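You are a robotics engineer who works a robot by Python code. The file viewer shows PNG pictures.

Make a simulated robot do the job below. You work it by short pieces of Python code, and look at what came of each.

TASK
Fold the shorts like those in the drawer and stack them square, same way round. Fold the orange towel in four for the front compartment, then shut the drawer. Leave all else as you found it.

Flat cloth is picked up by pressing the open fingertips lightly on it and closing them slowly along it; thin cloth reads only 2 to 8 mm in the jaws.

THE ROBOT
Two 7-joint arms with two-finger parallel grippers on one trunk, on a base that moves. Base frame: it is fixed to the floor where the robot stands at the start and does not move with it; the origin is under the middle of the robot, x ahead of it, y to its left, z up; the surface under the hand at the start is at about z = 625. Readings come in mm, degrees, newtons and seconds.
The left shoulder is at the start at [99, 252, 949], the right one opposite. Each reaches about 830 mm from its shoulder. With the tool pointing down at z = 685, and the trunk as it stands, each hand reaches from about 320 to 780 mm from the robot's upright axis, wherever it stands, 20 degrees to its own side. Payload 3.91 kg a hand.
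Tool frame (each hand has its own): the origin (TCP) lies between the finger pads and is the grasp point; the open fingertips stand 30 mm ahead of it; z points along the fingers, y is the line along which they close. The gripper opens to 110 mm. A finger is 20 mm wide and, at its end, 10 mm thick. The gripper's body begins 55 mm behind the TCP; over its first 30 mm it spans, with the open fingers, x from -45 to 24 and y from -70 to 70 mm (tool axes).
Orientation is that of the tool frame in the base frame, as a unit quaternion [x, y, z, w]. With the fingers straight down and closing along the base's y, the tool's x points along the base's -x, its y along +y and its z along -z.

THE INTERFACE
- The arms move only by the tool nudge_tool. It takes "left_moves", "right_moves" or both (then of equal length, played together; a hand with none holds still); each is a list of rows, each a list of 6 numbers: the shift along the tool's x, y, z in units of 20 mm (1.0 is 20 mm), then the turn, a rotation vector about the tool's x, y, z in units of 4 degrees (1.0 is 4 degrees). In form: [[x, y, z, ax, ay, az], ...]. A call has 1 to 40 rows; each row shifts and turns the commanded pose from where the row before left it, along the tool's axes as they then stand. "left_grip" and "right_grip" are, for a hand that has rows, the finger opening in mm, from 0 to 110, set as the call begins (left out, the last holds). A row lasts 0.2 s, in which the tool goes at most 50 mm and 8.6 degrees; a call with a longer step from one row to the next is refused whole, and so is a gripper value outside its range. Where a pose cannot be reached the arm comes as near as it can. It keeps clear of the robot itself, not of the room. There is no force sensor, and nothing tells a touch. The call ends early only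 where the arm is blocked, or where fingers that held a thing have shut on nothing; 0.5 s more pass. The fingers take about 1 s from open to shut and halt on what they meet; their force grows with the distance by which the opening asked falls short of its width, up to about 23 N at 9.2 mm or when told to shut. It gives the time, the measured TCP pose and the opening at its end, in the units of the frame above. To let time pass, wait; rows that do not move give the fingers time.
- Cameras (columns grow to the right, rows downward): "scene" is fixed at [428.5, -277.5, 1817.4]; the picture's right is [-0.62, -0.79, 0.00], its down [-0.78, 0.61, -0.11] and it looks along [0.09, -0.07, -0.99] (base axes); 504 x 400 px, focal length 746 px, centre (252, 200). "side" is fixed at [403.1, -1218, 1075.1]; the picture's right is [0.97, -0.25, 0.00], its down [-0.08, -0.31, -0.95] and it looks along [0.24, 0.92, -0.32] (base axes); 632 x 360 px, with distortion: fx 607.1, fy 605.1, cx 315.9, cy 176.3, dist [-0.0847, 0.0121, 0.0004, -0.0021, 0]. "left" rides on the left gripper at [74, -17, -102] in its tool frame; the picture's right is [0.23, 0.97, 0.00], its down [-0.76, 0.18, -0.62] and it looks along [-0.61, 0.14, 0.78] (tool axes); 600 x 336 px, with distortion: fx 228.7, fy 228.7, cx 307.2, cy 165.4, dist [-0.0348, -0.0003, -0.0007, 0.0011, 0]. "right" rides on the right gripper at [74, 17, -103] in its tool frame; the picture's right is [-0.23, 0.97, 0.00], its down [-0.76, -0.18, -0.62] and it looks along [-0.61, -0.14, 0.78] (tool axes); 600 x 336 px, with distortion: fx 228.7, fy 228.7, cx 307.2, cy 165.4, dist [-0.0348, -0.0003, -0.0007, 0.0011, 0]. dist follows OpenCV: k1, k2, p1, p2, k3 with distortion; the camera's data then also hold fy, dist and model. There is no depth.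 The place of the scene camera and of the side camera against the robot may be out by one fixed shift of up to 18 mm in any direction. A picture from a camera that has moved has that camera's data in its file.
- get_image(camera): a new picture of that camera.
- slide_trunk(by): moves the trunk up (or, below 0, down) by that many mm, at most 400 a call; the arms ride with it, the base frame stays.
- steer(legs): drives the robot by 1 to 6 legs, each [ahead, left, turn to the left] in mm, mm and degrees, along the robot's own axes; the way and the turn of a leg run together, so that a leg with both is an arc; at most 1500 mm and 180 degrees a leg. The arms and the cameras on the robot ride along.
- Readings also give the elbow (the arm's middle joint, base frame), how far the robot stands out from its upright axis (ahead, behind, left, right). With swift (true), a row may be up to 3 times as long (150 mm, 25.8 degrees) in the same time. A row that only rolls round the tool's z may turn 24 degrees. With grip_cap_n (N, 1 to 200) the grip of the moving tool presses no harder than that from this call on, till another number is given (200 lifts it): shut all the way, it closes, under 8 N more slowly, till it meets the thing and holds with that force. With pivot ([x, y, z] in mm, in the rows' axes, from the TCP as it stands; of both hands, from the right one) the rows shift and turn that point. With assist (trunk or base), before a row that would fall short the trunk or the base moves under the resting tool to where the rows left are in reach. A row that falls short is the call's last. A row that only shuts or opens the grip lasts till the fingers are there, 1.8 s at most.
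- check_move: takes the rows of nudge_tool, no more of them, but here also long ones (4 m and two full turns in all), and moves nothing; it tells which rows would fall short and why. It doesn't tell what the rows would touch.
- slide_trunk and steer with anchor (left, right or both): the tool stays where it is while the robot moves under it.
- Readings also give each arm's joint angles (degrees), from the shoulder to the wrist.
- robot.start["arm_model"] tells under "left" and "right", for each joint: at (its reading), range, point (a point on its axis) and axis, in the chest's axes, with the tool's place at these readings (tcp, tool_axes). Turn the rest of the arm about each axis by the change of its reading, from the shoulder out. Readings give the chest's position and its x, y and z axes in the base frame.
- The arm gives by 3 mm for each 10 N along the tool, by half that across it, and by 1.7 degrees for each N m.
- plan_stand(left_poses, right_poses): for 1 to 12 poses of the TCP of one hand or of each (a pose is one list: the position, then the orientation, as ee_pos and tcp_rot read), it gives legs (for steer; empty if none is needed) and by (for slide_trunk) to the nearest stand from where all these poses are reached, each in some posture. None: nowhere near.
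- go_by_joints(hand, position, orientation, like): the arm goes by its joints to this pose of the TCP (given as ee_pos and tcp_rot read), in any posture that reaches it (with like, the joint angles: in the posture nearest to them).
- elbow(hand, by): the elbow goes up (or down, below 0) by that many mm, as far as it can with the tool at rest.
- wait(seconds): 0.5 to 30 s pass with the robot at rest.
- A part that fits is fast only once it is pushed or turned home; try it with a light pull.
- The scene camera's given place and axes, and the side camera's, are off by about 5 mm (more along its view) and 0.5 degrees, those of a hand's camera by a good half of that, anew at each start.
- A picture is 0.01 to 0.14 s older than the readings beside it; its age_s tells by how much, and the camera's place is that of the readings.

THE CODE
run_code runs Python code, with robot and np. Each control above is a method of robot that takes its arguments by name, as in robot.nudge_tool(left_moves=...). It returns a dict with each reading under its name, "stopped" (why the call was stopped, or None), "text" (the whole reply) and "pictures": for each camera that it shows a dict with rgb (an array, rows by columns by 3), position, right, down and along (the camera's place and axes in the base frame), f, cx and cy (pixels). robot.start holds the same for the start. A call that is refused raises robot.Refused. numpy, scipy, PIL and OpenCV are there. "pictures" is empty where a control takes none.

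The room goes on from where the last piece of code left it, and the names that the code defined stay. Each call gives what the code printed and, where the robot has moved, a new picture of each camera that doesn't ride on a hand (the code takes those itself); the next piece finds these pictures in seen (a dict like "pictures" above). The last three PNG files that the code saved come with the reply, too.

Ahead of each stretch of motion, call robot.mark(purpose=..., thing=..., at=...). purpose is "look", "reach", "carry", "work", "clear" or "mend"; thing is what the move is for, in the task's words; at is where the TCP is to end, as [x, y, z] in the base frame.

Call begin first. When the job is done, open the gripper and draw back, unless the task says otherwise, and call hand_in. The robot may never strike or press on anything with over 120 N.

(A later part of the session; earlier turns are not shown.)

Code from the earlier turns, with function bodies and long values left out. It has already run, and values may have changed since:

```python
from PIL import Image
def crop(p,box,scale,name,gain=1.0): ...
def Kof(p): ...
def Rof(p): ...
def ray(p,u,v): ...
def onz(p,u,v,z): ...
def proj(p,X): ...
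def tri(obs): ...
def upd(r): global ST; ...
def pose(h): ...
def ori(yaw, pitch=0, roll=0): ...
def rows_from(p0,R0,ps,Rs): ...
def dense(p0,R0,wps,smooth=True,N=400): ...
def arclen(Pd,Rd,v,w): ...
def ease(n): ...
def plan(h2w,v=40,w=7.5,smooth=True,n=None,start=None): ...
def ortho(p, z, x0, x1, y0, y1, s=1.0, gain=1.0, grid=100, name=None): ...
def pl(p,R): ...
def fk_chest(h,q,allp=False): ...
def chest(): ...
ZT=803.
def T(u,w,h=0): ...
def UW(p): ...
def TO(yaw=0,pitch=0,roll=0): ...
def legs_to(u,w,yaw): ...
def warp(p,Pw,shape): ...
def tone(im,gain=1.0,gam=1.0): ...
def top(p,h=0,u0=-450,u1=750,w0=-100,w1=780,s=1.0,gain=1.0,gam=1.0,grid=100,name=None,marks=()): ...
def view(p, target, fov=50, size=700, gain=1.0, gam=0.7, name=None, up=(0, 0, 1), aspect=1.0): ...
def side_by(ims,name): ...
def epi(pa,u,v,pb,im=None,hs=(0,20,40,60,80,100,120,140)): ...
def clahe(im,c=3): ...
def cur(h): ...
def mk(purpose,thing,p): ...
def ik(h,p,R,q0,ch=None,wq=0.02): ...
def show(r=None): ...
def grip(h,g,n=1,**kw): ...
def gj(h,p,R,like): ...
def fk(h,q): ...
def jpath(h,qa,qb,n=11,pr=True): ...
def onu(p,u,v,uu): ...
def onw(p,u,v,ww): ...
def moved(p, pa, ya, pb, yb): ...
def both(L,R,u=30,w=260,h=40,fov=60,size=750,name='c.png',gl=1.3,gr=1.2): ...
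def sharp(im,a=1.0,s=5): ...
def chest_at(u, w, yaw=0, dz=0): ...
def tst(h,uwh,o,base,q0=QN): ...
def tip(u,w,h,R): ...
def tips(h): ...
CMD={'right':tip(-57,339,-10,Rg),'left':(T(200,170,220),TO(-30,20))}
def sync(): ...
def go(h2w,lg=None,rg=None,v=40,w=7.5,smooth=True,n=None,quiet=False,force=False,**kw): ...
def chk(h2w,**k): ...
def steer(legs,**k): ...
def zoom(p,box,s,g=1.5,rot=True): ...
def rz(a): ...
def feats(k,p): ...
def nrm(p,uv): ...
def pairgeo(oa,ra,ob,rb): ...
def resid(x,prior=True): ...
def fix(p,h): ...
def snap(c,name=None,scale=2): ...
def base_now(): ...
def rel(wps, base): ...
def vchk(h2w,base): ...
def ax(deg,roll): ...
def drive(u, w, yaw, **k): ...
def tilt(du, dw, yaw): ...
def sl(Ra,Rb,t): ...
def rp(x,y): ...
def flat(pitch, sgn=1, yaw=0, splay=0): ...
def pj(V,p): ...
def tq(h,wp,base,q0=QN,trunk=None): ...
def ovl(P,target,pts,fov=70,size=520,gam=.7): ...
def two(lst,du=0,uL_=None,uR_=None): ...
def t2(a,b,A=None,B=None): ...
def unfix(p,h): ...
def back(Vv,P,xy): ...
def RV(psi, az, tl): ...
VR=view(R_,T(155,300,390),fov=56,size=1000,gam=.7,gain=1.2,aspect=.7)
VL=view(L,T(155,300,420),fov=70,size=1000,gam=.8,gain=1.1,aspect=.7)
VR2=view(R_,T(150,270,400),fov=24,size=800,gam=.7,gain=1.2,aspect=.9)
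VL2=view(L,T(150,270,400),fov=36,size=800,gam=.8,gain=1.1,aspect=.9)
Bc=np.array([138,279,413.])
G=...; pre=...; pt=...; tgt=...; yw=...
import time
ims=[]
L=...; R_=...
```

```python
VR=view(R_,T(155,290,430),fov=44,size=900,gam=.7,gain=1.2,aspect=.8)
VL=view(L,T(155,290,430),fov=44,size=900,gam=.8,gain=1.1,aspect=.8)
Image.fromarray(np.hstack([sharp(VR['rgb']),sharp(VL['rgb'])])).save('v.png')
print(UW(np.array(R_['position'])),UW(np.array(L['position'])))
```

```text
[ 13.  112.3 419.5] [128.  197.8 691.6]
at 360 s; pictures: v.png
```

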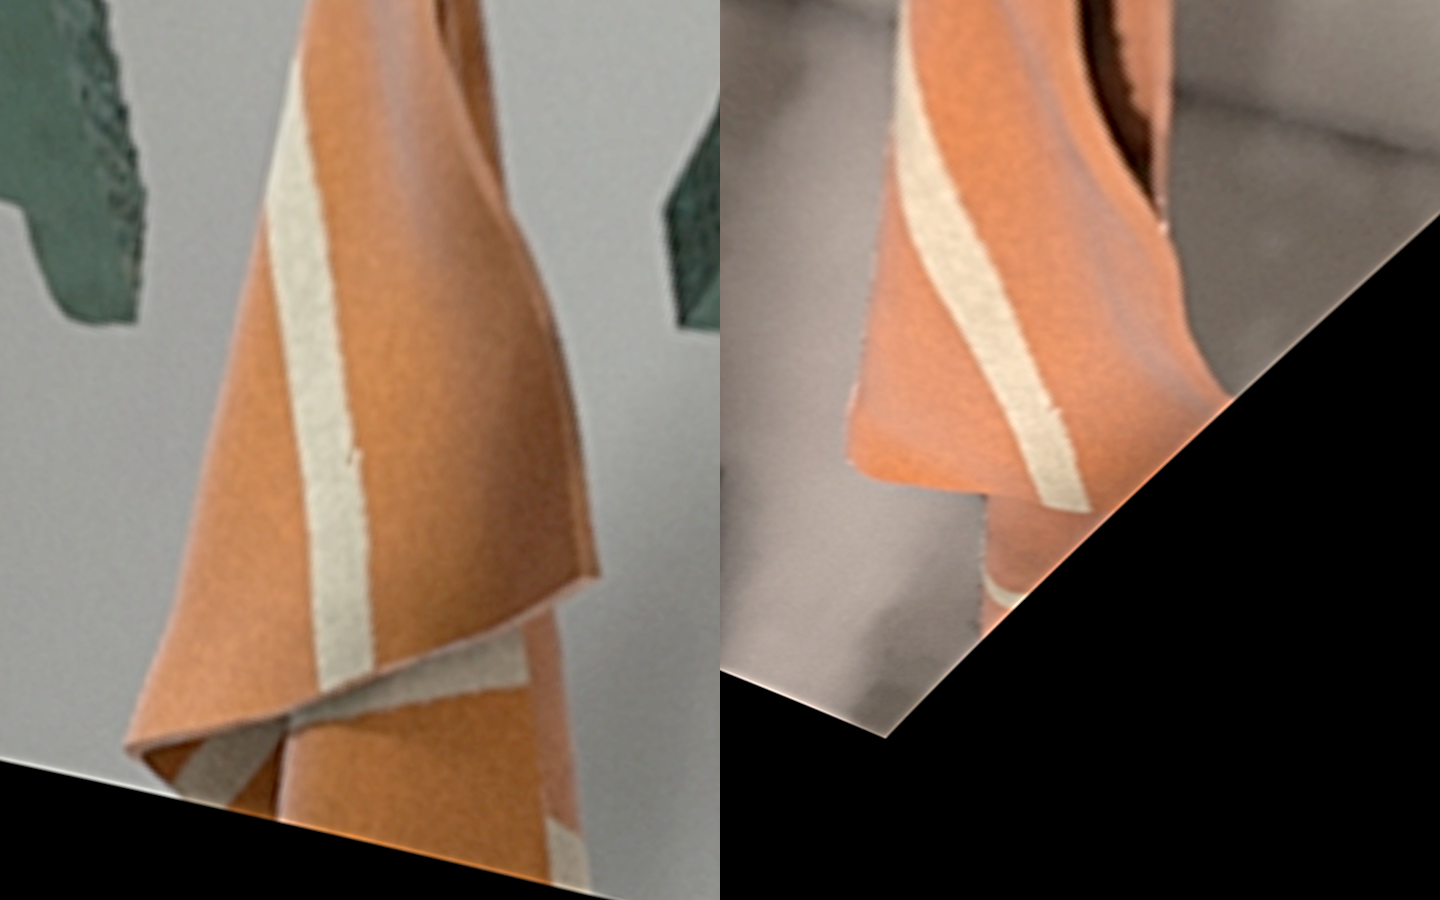

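```python
P={}
for nm,a,c in [('notch',(358,455),(337,410)),('s1',(320,693),(323,504)),('s2',(375,668),(371,513)),('fold',(126,745),(128,455))]:
    X,e=tri([(VR,*a),(VL,*c)]); P[nm]=UW(X); print(nm,np.round(P[nm],1),e)
# hem: match points of the free edge by nearest ray
edgeR=np.array([(437,30),(455,90),(480,160),(510,218),(540,285),(562,350),(580,430),(592,500),(599,577)],float)
dense_=np.vstack([np.linspace(edgeR[i],edgeR[i+1],20) for i in range(len(edgeR)-1)])
for c in [(352,20),(375,110),(410,180),(440,225),(460,285),(472,340),(510,395)]:
    best=min(((tri([(VR,*a),(VL,*c)]),a) for a in dense_),key=lambda t:t[0][1][0]); print(c,np.round(UW(best[0][0]),1),best[0][1],np.round(best[1]))
o,r=ray(VR,599,577)
for d in (170,180,190,200,210,220,230):
    q=UW(o+d*r); print(d,np.round(q),round(np.linalg.norm(q-P['s2'])))
```

```text
notch [163.4 299.2 429.4] [0.4, 0.4]
s1 [165.4 288.9 379.7] [0.6, 0.6]
s2 [150.6 288.3 386.3] [0.6, 0.6]
fold [232.1 293.  359.4] [0.6, 0.6]
(352, 20) [166.6 331.5 534. ] [2.0, 2.0] [437.  30.]
(375, 110) [158.5 319.2 527.6] [2.3, 2.3] [437.  30.]
(410, 180) [150.4 309.6 522.5] [1.1, 1.1] [437.  30.]
(440, 225) [144.8 307.7 512.4] [0.0, 0.0] [448.  68.]
(460, 285) [138.6 301.9 502.9] [0.0, 0.0] [458.  97.]
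(472, 340) [133.4 289.2 507. ] [0.0, 0.0] [444.  52.]
(510, 395) [123.5 294.2 476.7] [0.0, 0.0] [502. 203.]
170 [ 89. 264. 408.] 70
180 [ 93. 273. 408.] 63
190 [ 98. 282. 407.] 57
200 [102. 291. 406.] 52
210 [107. 300. 406.] 49
220 [111. 309. 405.] 48
230 [116. 318. 404.] 49
at 360 s; pictures: none, as the robot has not moved
```

```python
VRa=VR
def zdir(yw,pt): return np.array([np.sin(np.radians(yw))*np.sin(np.radians(pt)),np.cos(np.radians(yw))*np.sin(np.radians(pt)),-np.cos(np.radians(pt))])
G=TO(78,72); z=zdir(78,72); tgt=np.array([132,287,409.]); pre=tgt-80*z
wps={'right':[tip(62,245,442,TO(62,72)),tip(*pre,G)]}
chk({'right':wps['right']+[tip(*tgt,G)]}); print(pre)
go(wps,rg=58)
R_=snap('right','R.png')
VR=view(R_,T(120,287,420),fov=50,size=800,gam=.7,gain=1.2,aspect=1,name='v.png')
```

```text
9 rows: every row is in reach
[ 57.6 271.2 433.7]
left uwh [162.7 305.  633.1] z [-0.27, 0.65, -0.71] y [0.67, -0.4, -0.63] grip 4.0 q [160.0, 23.0, -72.0, 79.0, 96.0, -95.0, 103.0] elb [437.6 105.8 569. ]
right uwh [ 29.9 264.5 442.8] z [0.93, 0.2, -0.31] y [0.21, -0.98, -0.01] grip 58.0 q [129.0, 52.0, -75.0, 119.0, 120.0, -36.0, -10.0] elb [-414.1  109.6  399.9]
t 361.6 base [  79.3 -180.2] 0.5 trunk [-408.0, 107.0] stopped None
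off cmd {'right': [0.3, -0.8, -0.2]}
at 362 s; pictures: scene, side, R.png, v.png
```

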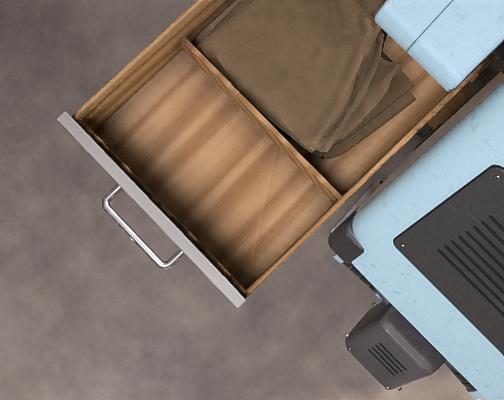

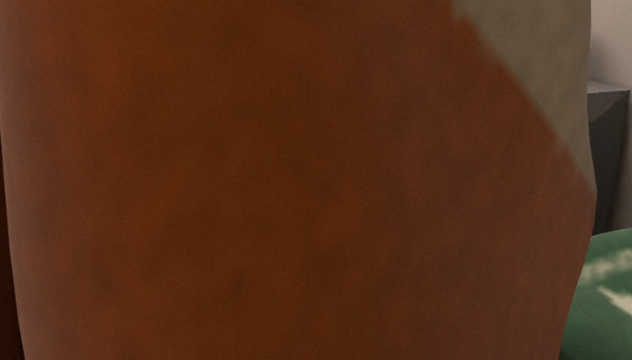

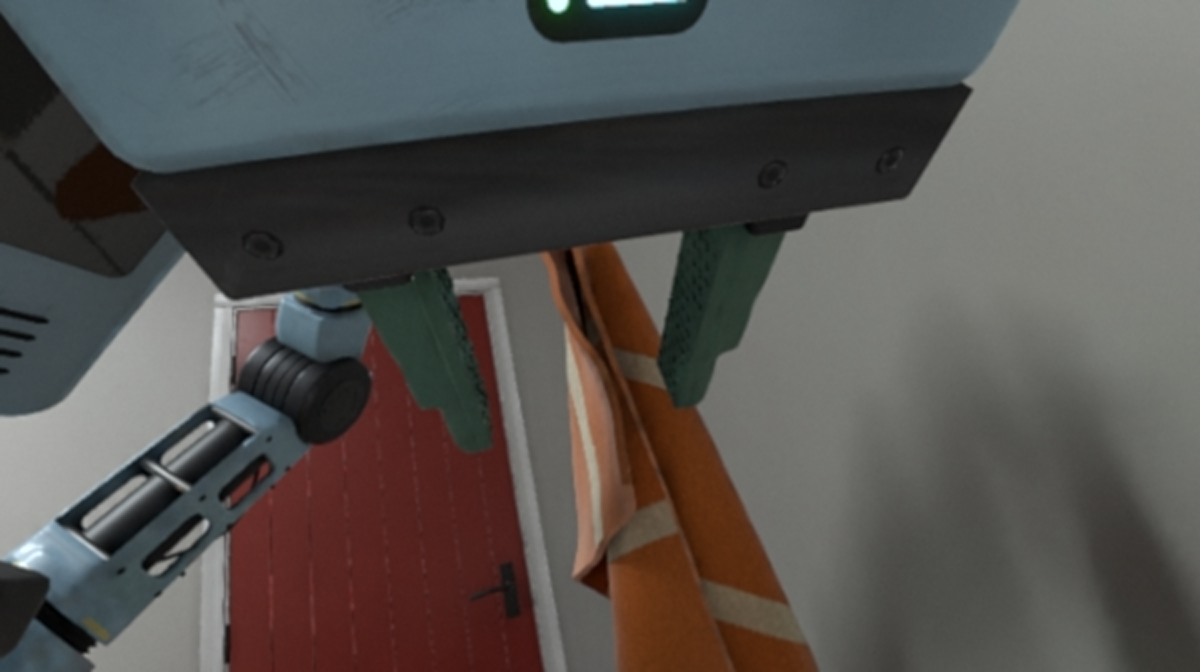

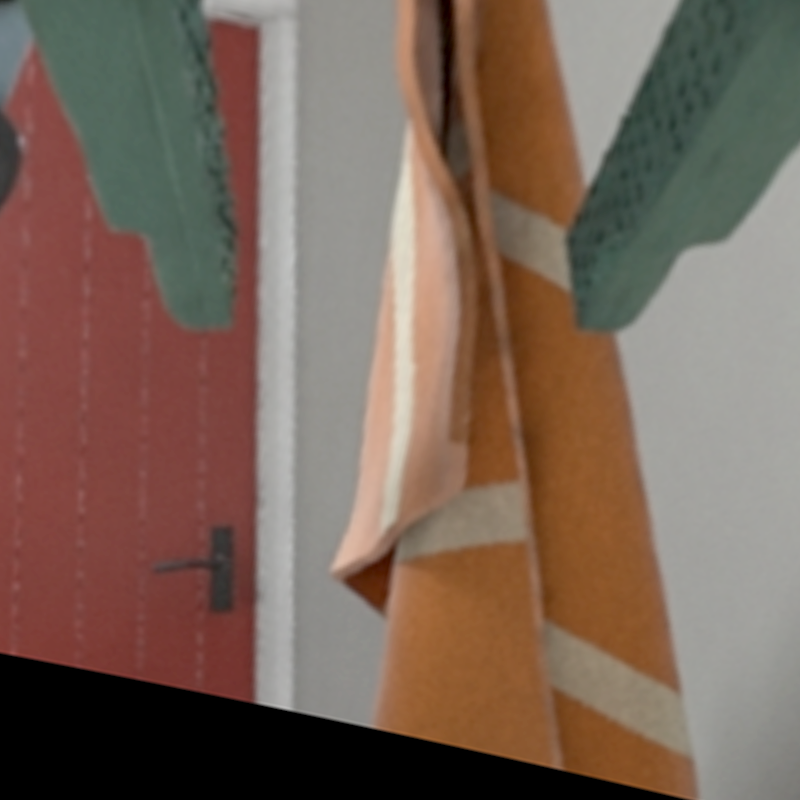

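```python
for nm,a,c in [('B',(599,577),(455,442)),('s2',(375,668),(397,524)),('fold',(126,745),(333,571)),('AC stripe top',(524,628),(520,482)),('AC stripe bot',(529,683),(528,541))]:
    X,e=tri([(VRa,*a),(VR,*c)]); print(nm,np.round(UW(X),1),e)
```

```text
B [104.4 295.5 407.6] [1.6, 1.6]
s2 [157.1 297.7 385.5] [0.8, 0.8]
fold [234.6 296.3 361.1] [2.5, 2.5]
AC stripe top [138.7 328.2 395.2] [3.6, 3.6]
AC stripe bot [139.8 331.5 380.5] [1.4, 1.4]
at 362 s; pictures: none, as the robot has not moved
```

```python
G=TO(81,72); z=zdir(81,72); tgt=np.array([136,298,409.])
go({'right':[tip(*(tgt-45*z),G),tip(*tgt,G)]},rg=38,v=18,quiet=True)
R0=snap('right'); a=view(R0,T(125,297,415),fov=55,size=600,gam=.7,gain=1.2)['rgb']
grip('right',0)
R_=snap('right'); c=view(R_,T(125,297,415),fov=55,size=600,gam=.7,gain=1.2)['rgb']
Image.fromarray(np.hstack([a,c])).save('v.png'); L=snap('left','L.png'); show()
```

```text
grip [3.2] None
left uwh [162.8 305.3 633.1] z [-0.27, 0.65, -0.71] y [0.67, -0.4, -0.63] grip 4.0 q [160.0, 23.0, -72.0, 79.0, 96.0, -95.0, 103.0] elb [437.6 105.8 569. ]
right uwh [108.6 292.9 418.7] z [0.94, 0.15, -0.31] y [0.15, -0.99, -0.0] grip 3.2 q [127.0, 38.0, -79.0, 111.0, 115.0, -32.0, -11.0] elb [-351.2  163.3  401. ]
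t 364.4 base [  79.3 -180.2] 0.5 trunk [-408.0, 107.0] stopped None
at 365 s; pictures: scene, side, v.png, L.png
```

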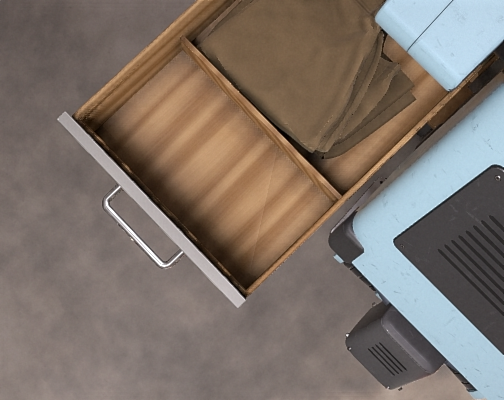

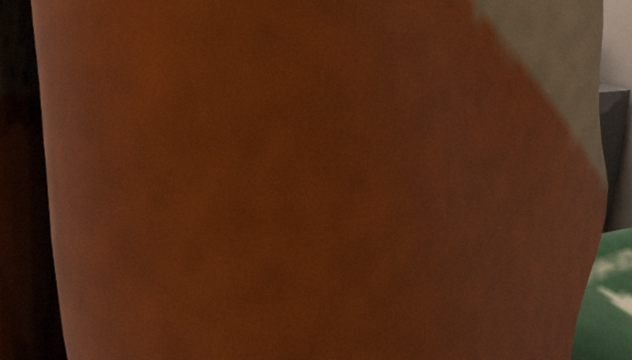

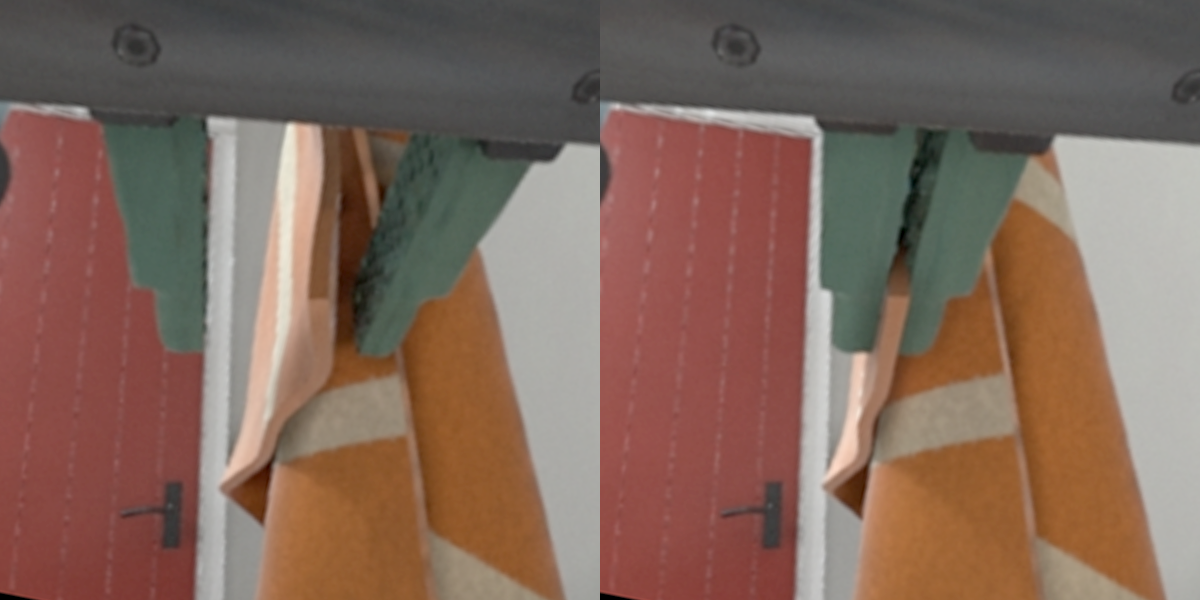

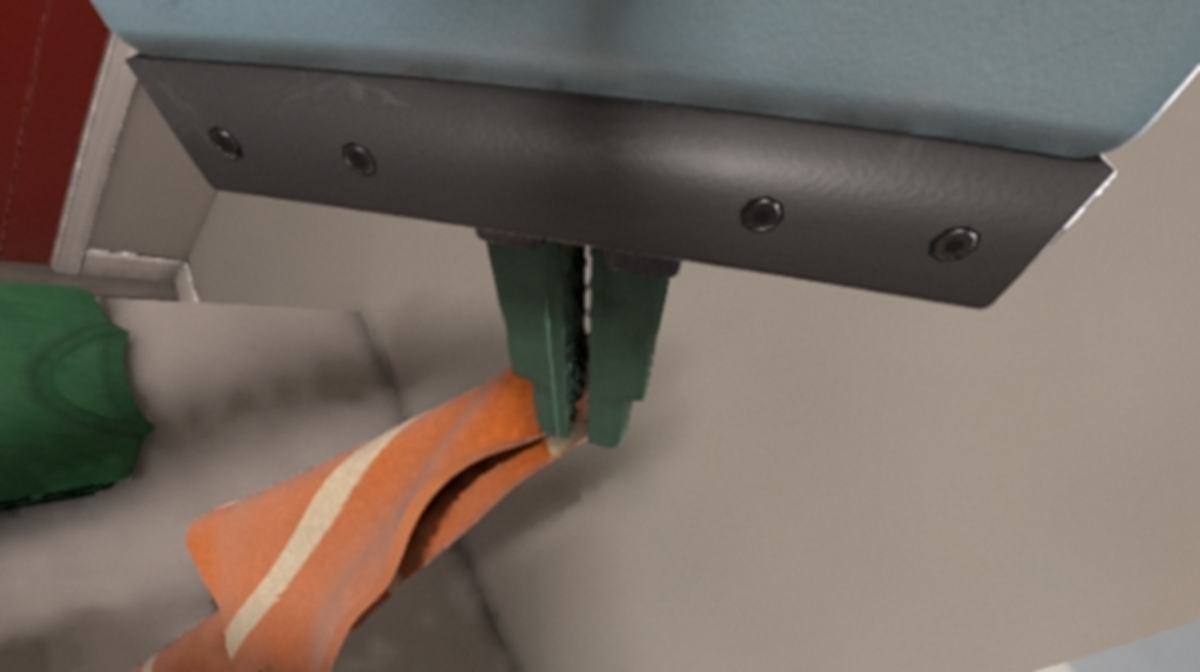

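```python
print(np.degrees((RV(261,81,72).inv()*CMD['right'][1]).magnitude()))
LO=RV(252,-42,48); RO=RV(270,25,35)
wps={'left':[tip(170,322,570,sl(CMD['left'][1],LO,.5)),tip(178,320,520,LO)],'right':[tip(50,305,440,sl(CMD['right'][1],RO,.5)),tip(-14,320,503,RO)]}
r=chk(wps,v=25,w=6)
mk('work','orange towel',wps['right'][-1][0])
go(wps,v=25,w=6)
R_=snap('right','R.png'); L=snap('left','L.png')
```

```text
1.2750148228884823e-14
12 rows: every row is in reach
left uwh [193.1 303.5 539.8] z [-0.5, 0.55, -0.67] y [0.11, -0.73, -0.68] grip 4.0 q [147.0, 40.0, -70.0, 101.0, 102.0, -80.0, 142.0] elb [525.5 111.8 490.8]
right uwh [-21.2 303.5 527.4] z [0.24, 0.52, -0.82] y [0.06, -0.85, -0.52] grip 3.2 q [156.0, 32.0, -80.0, 95.0, 104.0, -91.0, -21.0] elb [-322.1  113.   535.8]
t 368.2 base [  79.2 -180.2] 0.5 trunk [-408.0, 107.0] stopped None
off cmd {'left': [0.2, 0.0, -0.3], 'right': [0.1, -0.9, -0.2]}
at 369 s; pictures: scene, side, R.png, L.png
```

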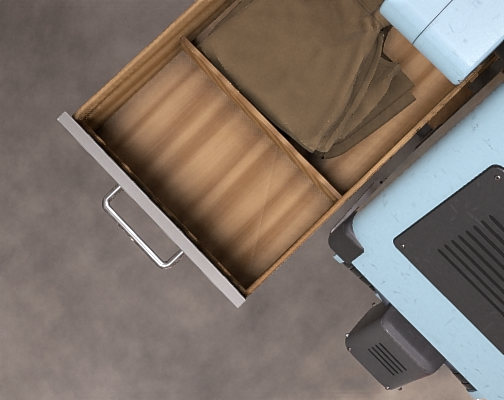

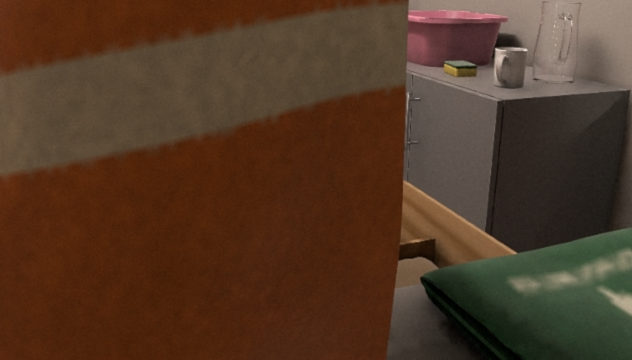

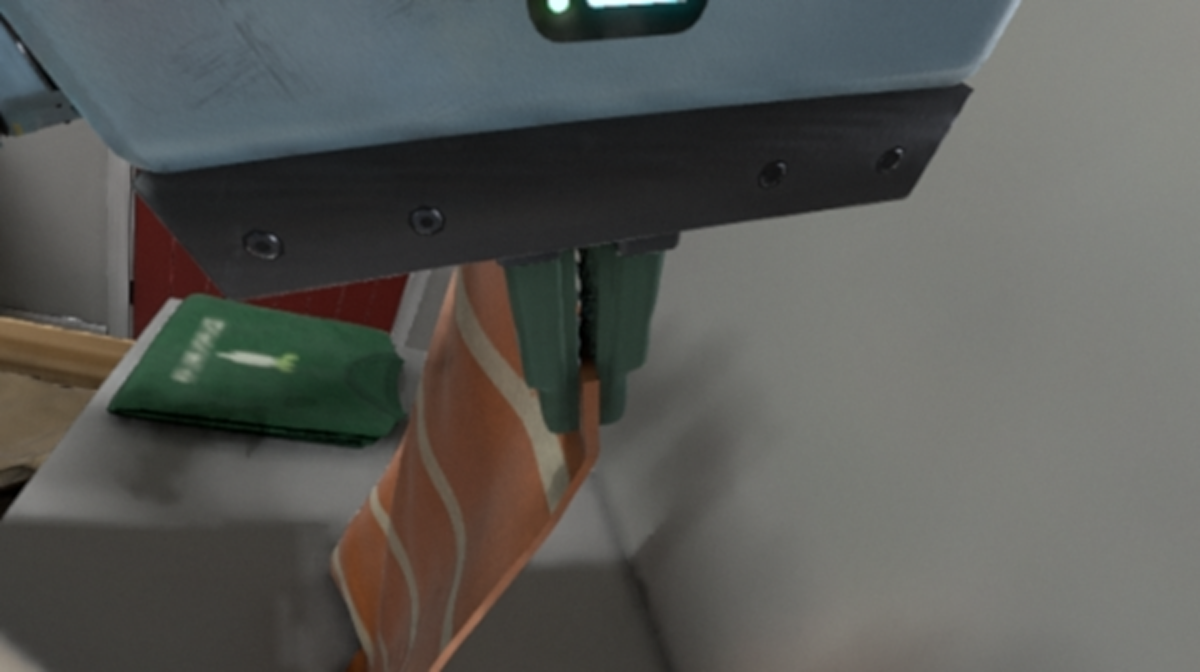

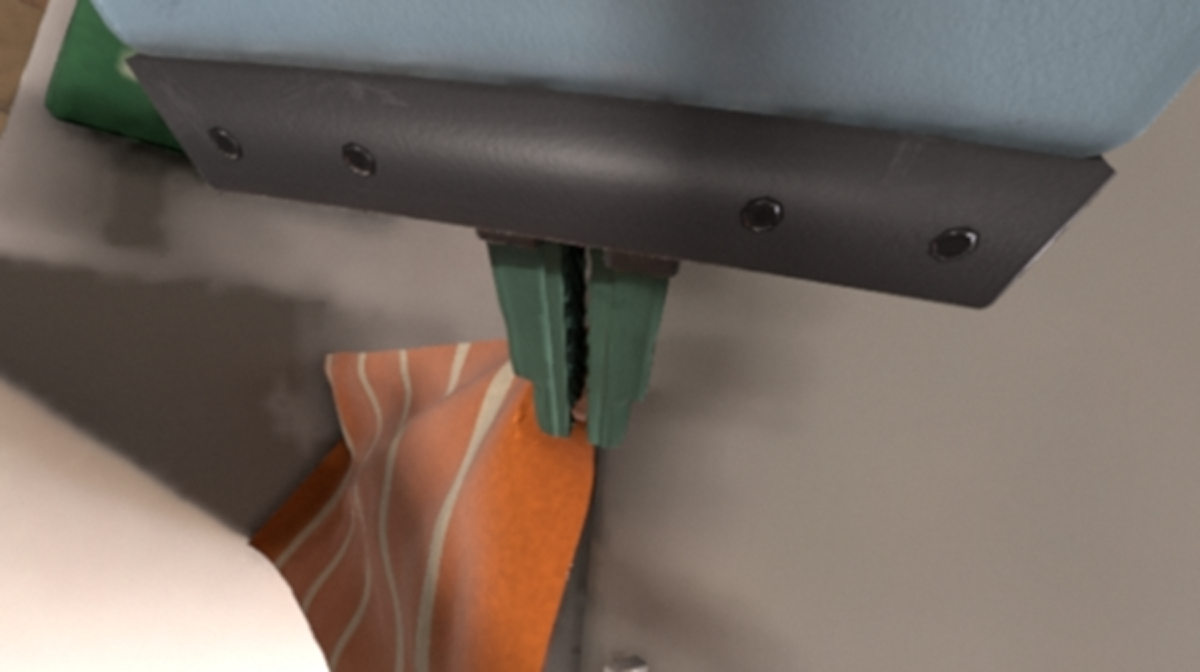

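```python
Sd=snap('side'); print([np.round(UW(onz(Sd,x,y,ZT))).tolist() for x,y in [(25,358),(200,358),(400,358),(200,325)]])
def pair(uc,w,h,LO,RO,d=196,dw=0,dh=17):
    return tip(uc+d/2,w+dw,h+dh,LO),tip(uc-d/2,w,h,RO)
def pairs(lst):
    pp=[pair(*a) for a in lst]; return {'left':[p[0] for p in pp],'right':[p[1] for p in pp]}
uc=125
for base in [(70,-350,0),(70,-380,0)]:
    lst=[(uc,150,285,RV(235,-35,42),RV(270,20,30)),(uc,320,235,RV(240,-30,42),RV(270,15,30)),(uc,450,195,RV(245,-25,48),RV(270,10,42)),
         (uc,320,205,RV(240,-30,45),RV(270,15,38)),(uc,180,110,RV(235,-30,45),RV(270,10,45)),(uc,75,18,RV(230,-30,48),RV(270,5,52))]
    vchk(pairs(lst),base)
```

```text
[[87.0, 13.0, 0.0], [211.0, 56.0, 0.0], [350.0, 108.0, 0.0], [219.0, 11.0, 0.0]]
(70, -350, 0) 22 every row is in reach
(70, -380, 0) 22 every row is in reach
at 370 s; pictures: scene, side
```

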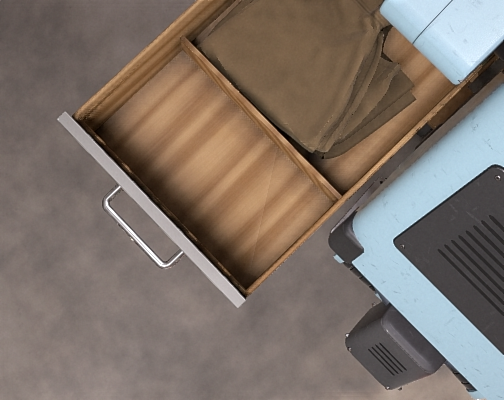

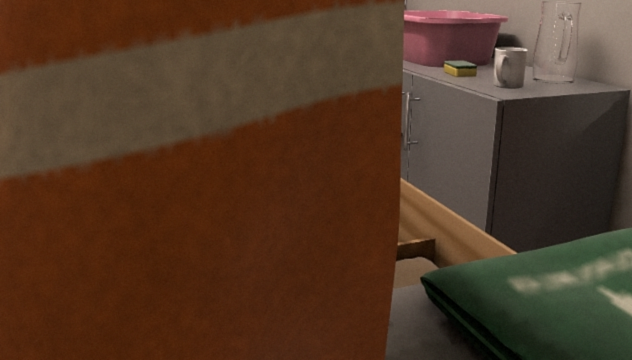

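```python
uc=25
mk('work','orange towel',pair(uc,450,195,LO,RO)[1][0])
drive(20,-552,0)
Sd=snap('side','Sd.png')
wps=pairs([(uc,-45,285,RV(238,-35,42),RV(270,20,30))])
chk(wps,v=30); go(wps,v=30)
R_=snap('right','R.png'); L=snap('left','L.png')
```

```text
left uwh [131.3 -69.1 539.6] z [-0.5, 0.55, -0.67] y [0.11, -0.73, -0.68] grip 4.0 q [147.0, 40.0, -70.0, 100.0, 102.0, -80.0, 142.0] elb [ 463.7 -260.5  491.1]
right uwh [-83.3 -70.1 526.5] z [0.24, 0.52, -0.82] y [0.07, -0.85, -0.52] grip 3.2 q [156.0, 32.0, -80.0, 95.0, 104.0, -90.0, -21.0] elb [-384.3 -263.1  536.2]
t 372.6 base [  21.4 -549.7] 0.1 trunk [-407.0, 107.0] stopped None
9 rows: every row is in reach
left uwh [133.7 -63.2 325.2] z [-0.38, 0.55, -0.74] y [0.38, -0.64, -0.67] grip 3.8 q [130.0, 47.0, -82.0, 125.0, 78.0, -70.0, 141.0] elb [ 496.9 -252.1  405.9]
right uwh [-78.1 -59.5 312.2] z [0.17, 0.47, -0.87] y [0.04, -0.88, -0.47] grip 3.2 q [140.0, 37.0, -92.0, 117.0, 86.0, -77.0, -7.0] elb [-407.9 -228.4  454. ]
t 376.1 base [  22.7 -553. ] 0.2 trunk [-407.0, 107.0] stopped None
off cmd {'left': [-0.8, -1.8, 0.9], 'right': [0.0, -0.4, 1.2]}
at 377 s; pictures: scene, side, Sd.png, R.png, L.png
```

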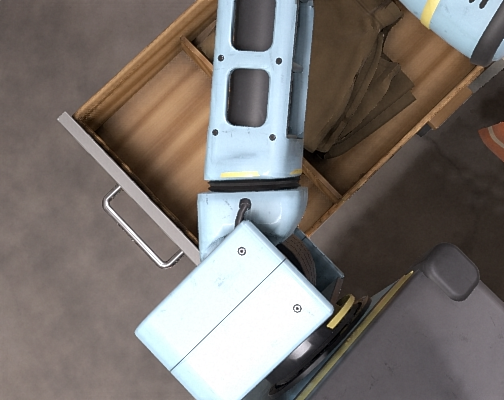

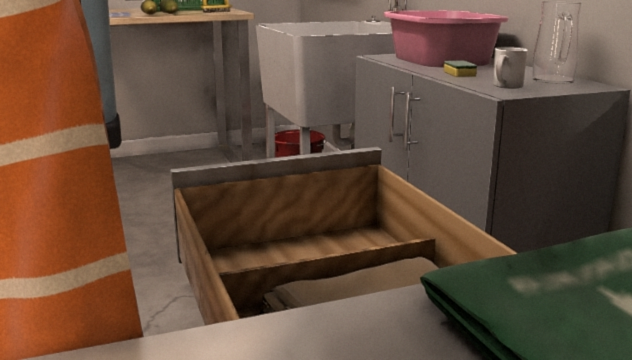

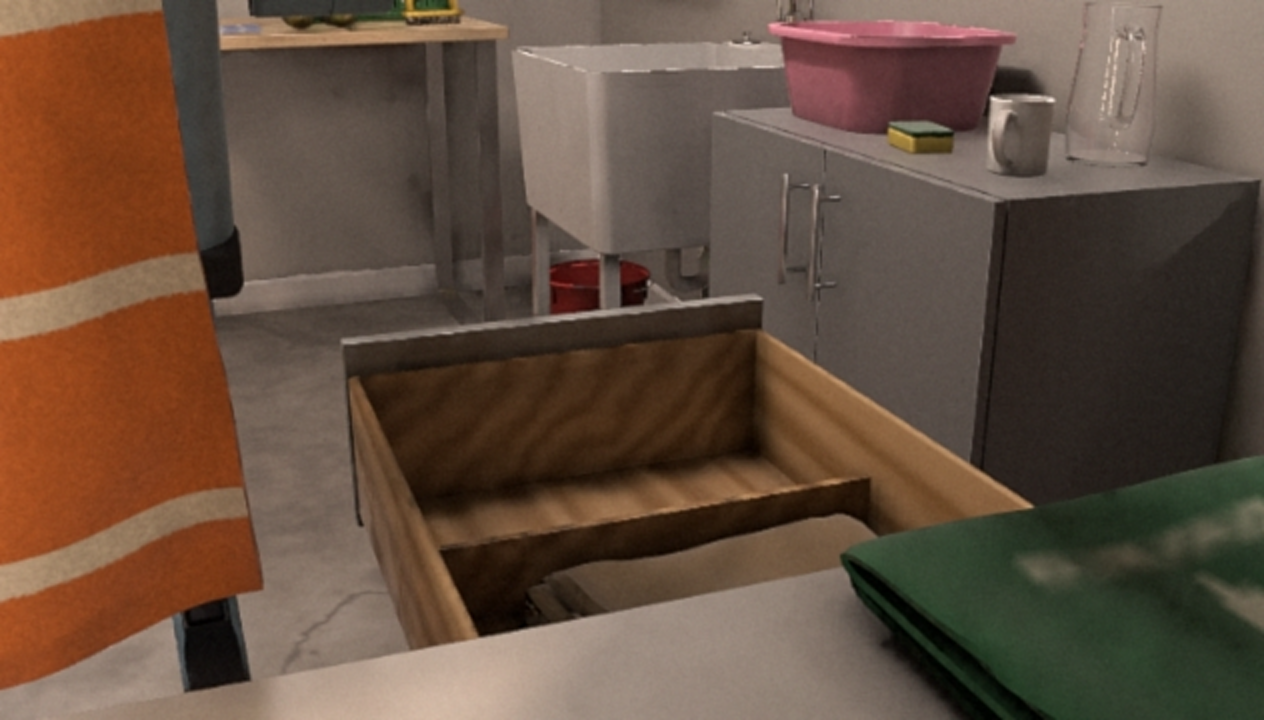

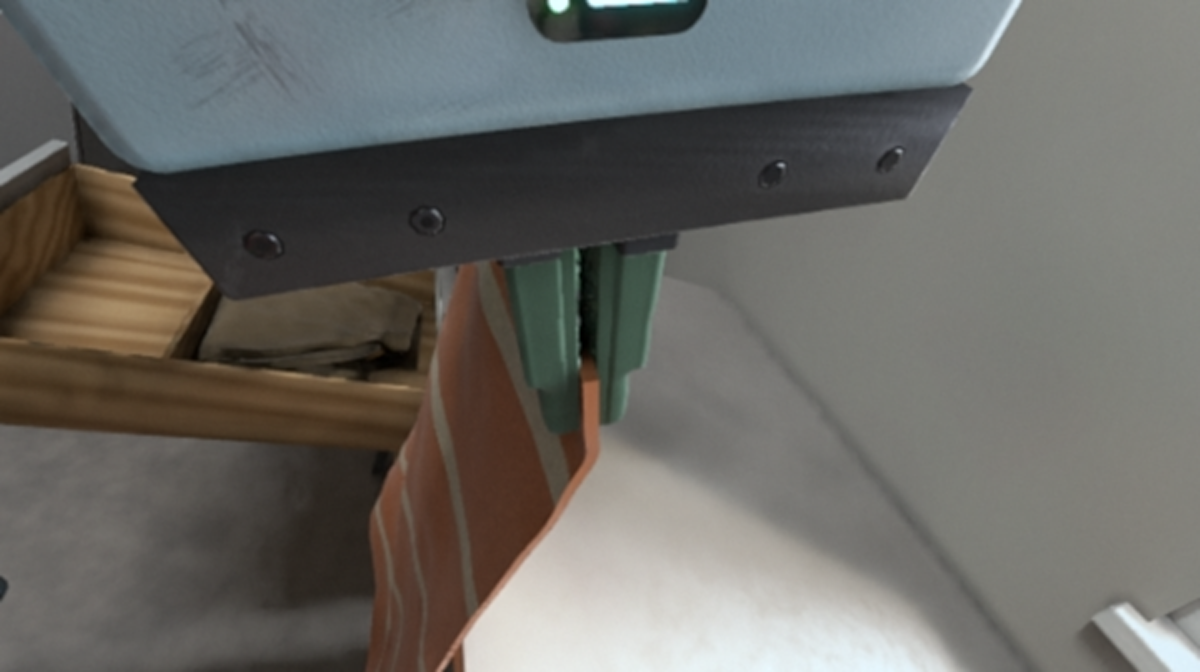

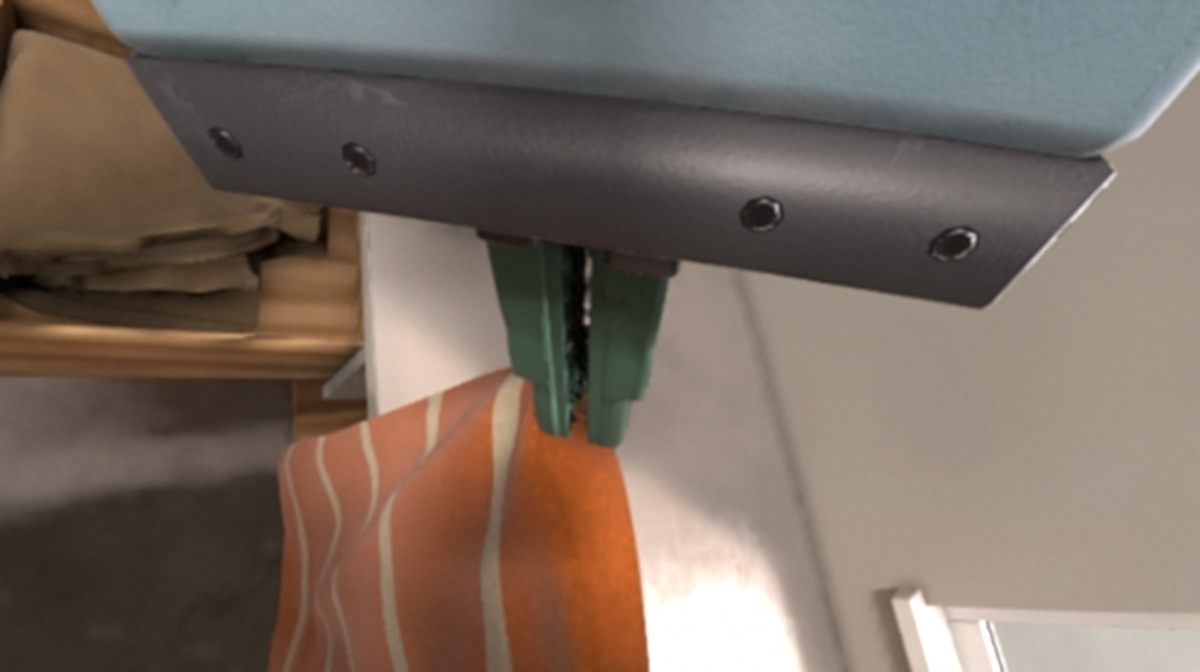

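```python
for xy in [(262,588),(247,502),(203,272),(0,688),(0,585),(0,320),(0,20)]:
    print(xy,[np.round(onw(Sd,xy[0]/2,xy[1]/2,w)).tolist() for w in (-30,-60,-90)])
drive(20,-365,0)
wps=pairs([(uc,280,240,RV(240,-30,42),RV(270,15,30)),(uc,400,200,RV(245,-25,46),RV(270,10,38))])
chk(wps,v=24); go(wps,v=24)
R_=snap('right','R.png'); L=snap('left','L.png')
```

```text
(262, 588) [[170.0, -30.0, 16.0], [170.0, -60.0, -0.0], [171.0, -90.0, -17.0]]
(247, 502) [[168.0, -30.0, 56.0], [168.0, -60.0, 43.0], [169.0, -90.0, 29.0]]
(203, 272) [[161.0, -30.0, 154.0], [161.0, -60.0, 146.0], [162.0, -90.0, 139.0]]
(0, 688) [[63.0, -30.0, -10.0], [57.0, -60.0, -28.0], [51.0, -90.0, -46.0]]
(0, 585) [[71.0, -30.0, 36.0], [65.0, -60.0, 21.0], [60.0, -90.0, 6.0]]
(0, 320) [[88.0, -30.0, 143.0], [83.0, -60.0, 135.0], [79.0, -90.0, 127.0]]
(0, 20) [[103.0, -30.0, 250.0], [100.0, -60.0, 248.0], [96.0, -90.0, 247.0]]
left uwh [129.2 127.3 325.2] z [-0.39, 0.55, -0.74] y [0.38, -0.64, -0.67] grip 3.8 q [130.0, 47.0, -82.0, 125.0, 78.0, -70.0, 141.0] elb [493.6 -60.4 406. ]
right uwh [-82.3 130.5 312.3] z [0.17, 0.47, -0.87] y [0.05, -0.88, -0.47] grip 3.2 q [140.0, 37.0, -92.0, 117.0, 86.0, -77.0, -7.0] elb [-412.3  -38.8  454. ]
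t 380.5 base [  14.7 -361. ] -0.1 trunk [-407.0, 107.0] stopped None
13 rows: every row is in reach
left uwh [131.6 380.9 237.8] z [-0.3, 0.65, -0.7] y [0.3, -0.63, -0.72] grip 4.0 q [117.0, 25.0, -86.0, 69.0, 72.0, -51.0, 114.0] elb [380.2  16.5 348. ]
right uwh [-77.  381.9 223. ] z [0.11, 0.61, -0.79] y [0.03, -0.79, -0.61] grip 3.2 q [123.0, 15.0, -98.0, 61.0, 74.0, -58.0, -38.0] elb [-293.4   28.5  378.1]
t 383.7 base [  14.6 -360.8] -0.1 trunk [-407.0, 107.0] stopped None
off cmd {'left': [-0.5, 0.5, -0.0], 'right': [-0.8, 0.1, -0.6]}
at 384 s; pictures: scene, side, R.png, L.png
```

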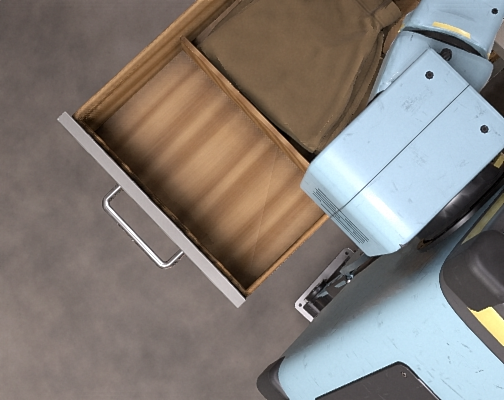

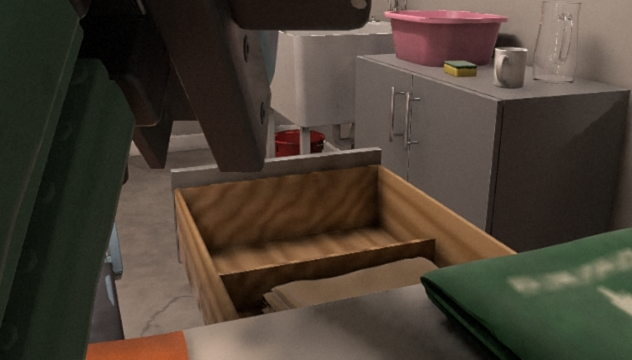

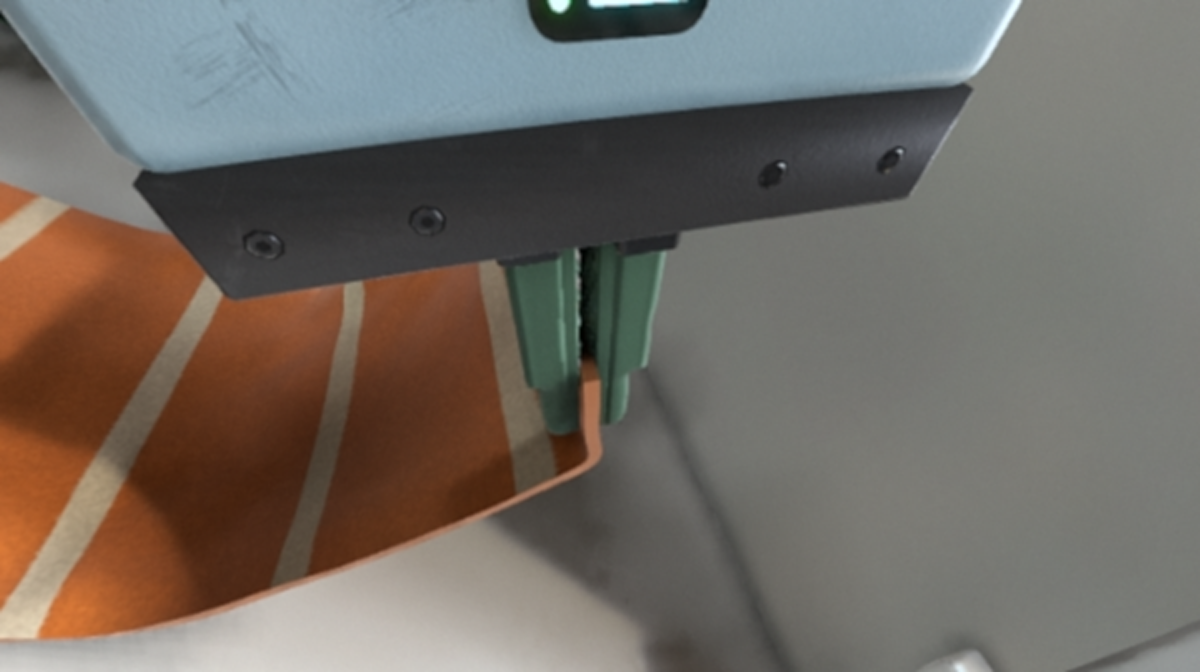

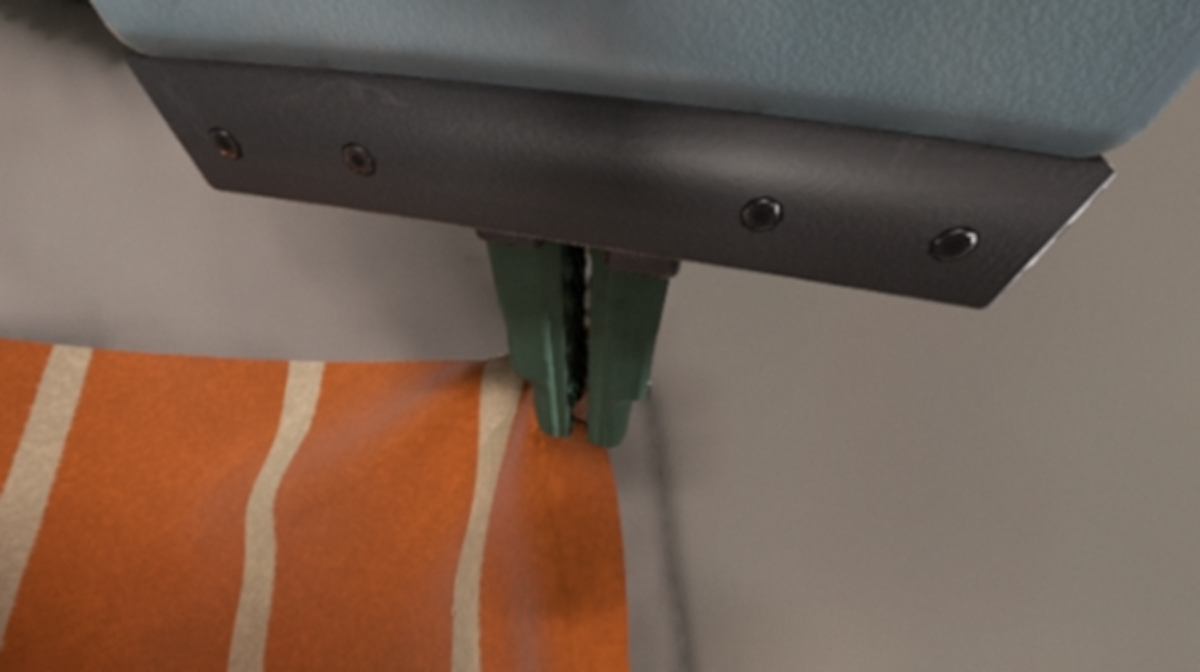

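```python
Sd=snap('side')
kw=dict(u0=-200,u1=260,w0=-40,w1=400,s=1.1,grid=50,gam=.8)
Image.fromarray(np.hstack([top(L,h=-3,**kw),top(R_,h=2,**kw),top(Sd,h=0,**kw)])).save('t.png')
```

```text
at 385 s; pictures: t.png
```

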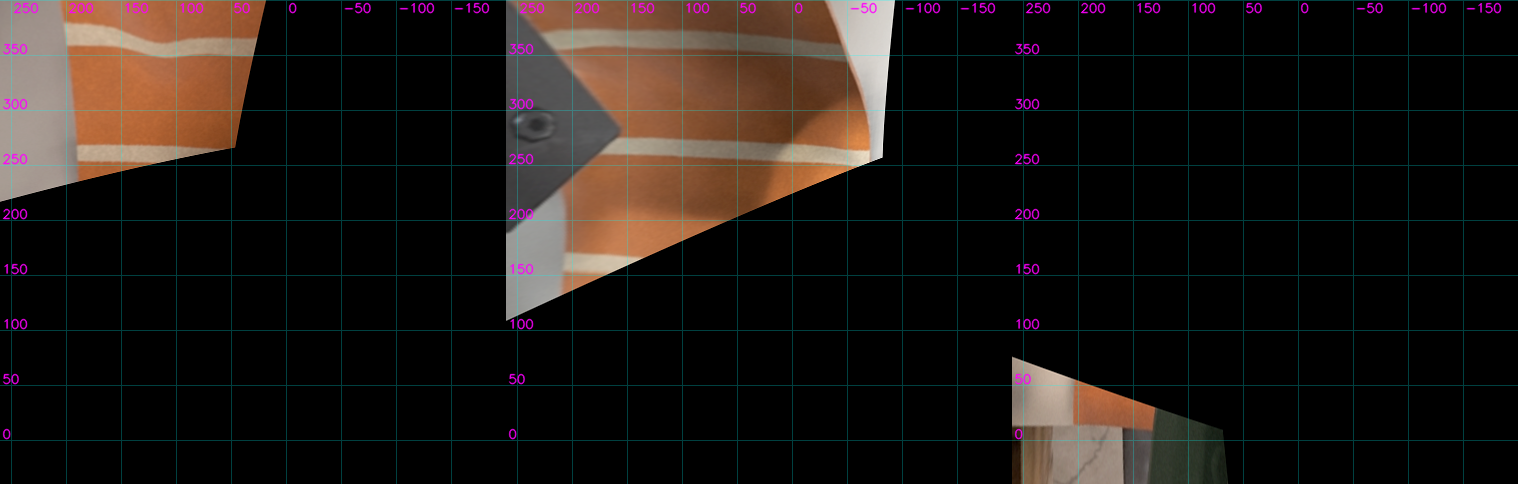

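```python
wps=pairs([(uc-2,446,198,RV(245,-25,48),RV(270,8,42),200)])
chk(wps,v=20); go(wps,v=20,quiet=True)
Ra=snap('right'); La=snap('left')
wps=pairs([(uc+4,380,205,RV(243,-27,46),RV(270,5,38),202),(uc+10,300,205,RV(240,-30,44),RV(270,3,30),203),(uc+14,205,150,RV(236,-30,42),RV(270,0,30),204)])
chk(wps,v=24); go(wps,v=24)
R_=snap('right','R.png'); L=snap('left','L.png')
Image.fromarray(np.hstack([top(Ra,h=2,**kw),top(L,h=-3,**kw),top(R_,h=2,**kw)])).save('t.png')
```

```text
4 rows: every row is in reach
13 rows: every row is in reach
left uwh [150.8 186.9 189.9] z [-0.34, 0.58, -0.74] y [0.43, -0.6, -0.67] grip 4.0 q [115.0, 48.0, -91.0, 119.0, 58.0, -58.0, 136.0] elb [495.7 -53.3 336.1]
right uwh [-62.7 189.3 176.5] z [0.0, 0.5, -0.87] y [0.0, -0.87, -0.5] grip 3.2 q [128.0, 26.0, -104.0, 107.0, 67.0, -74.0, -3.0] elb [-353.5    8.   400. ]
t 389.4 base [  14.6 -360.8] -0.1 trunk [-407.0, 107.0] stopped None
off cmd {'left': [-0.3, -0.7, 0.6], 'right': [0.3, -0.7, 0.5]}
at 390 s; pictures: scene, side, R.png, L.png, t.png
```

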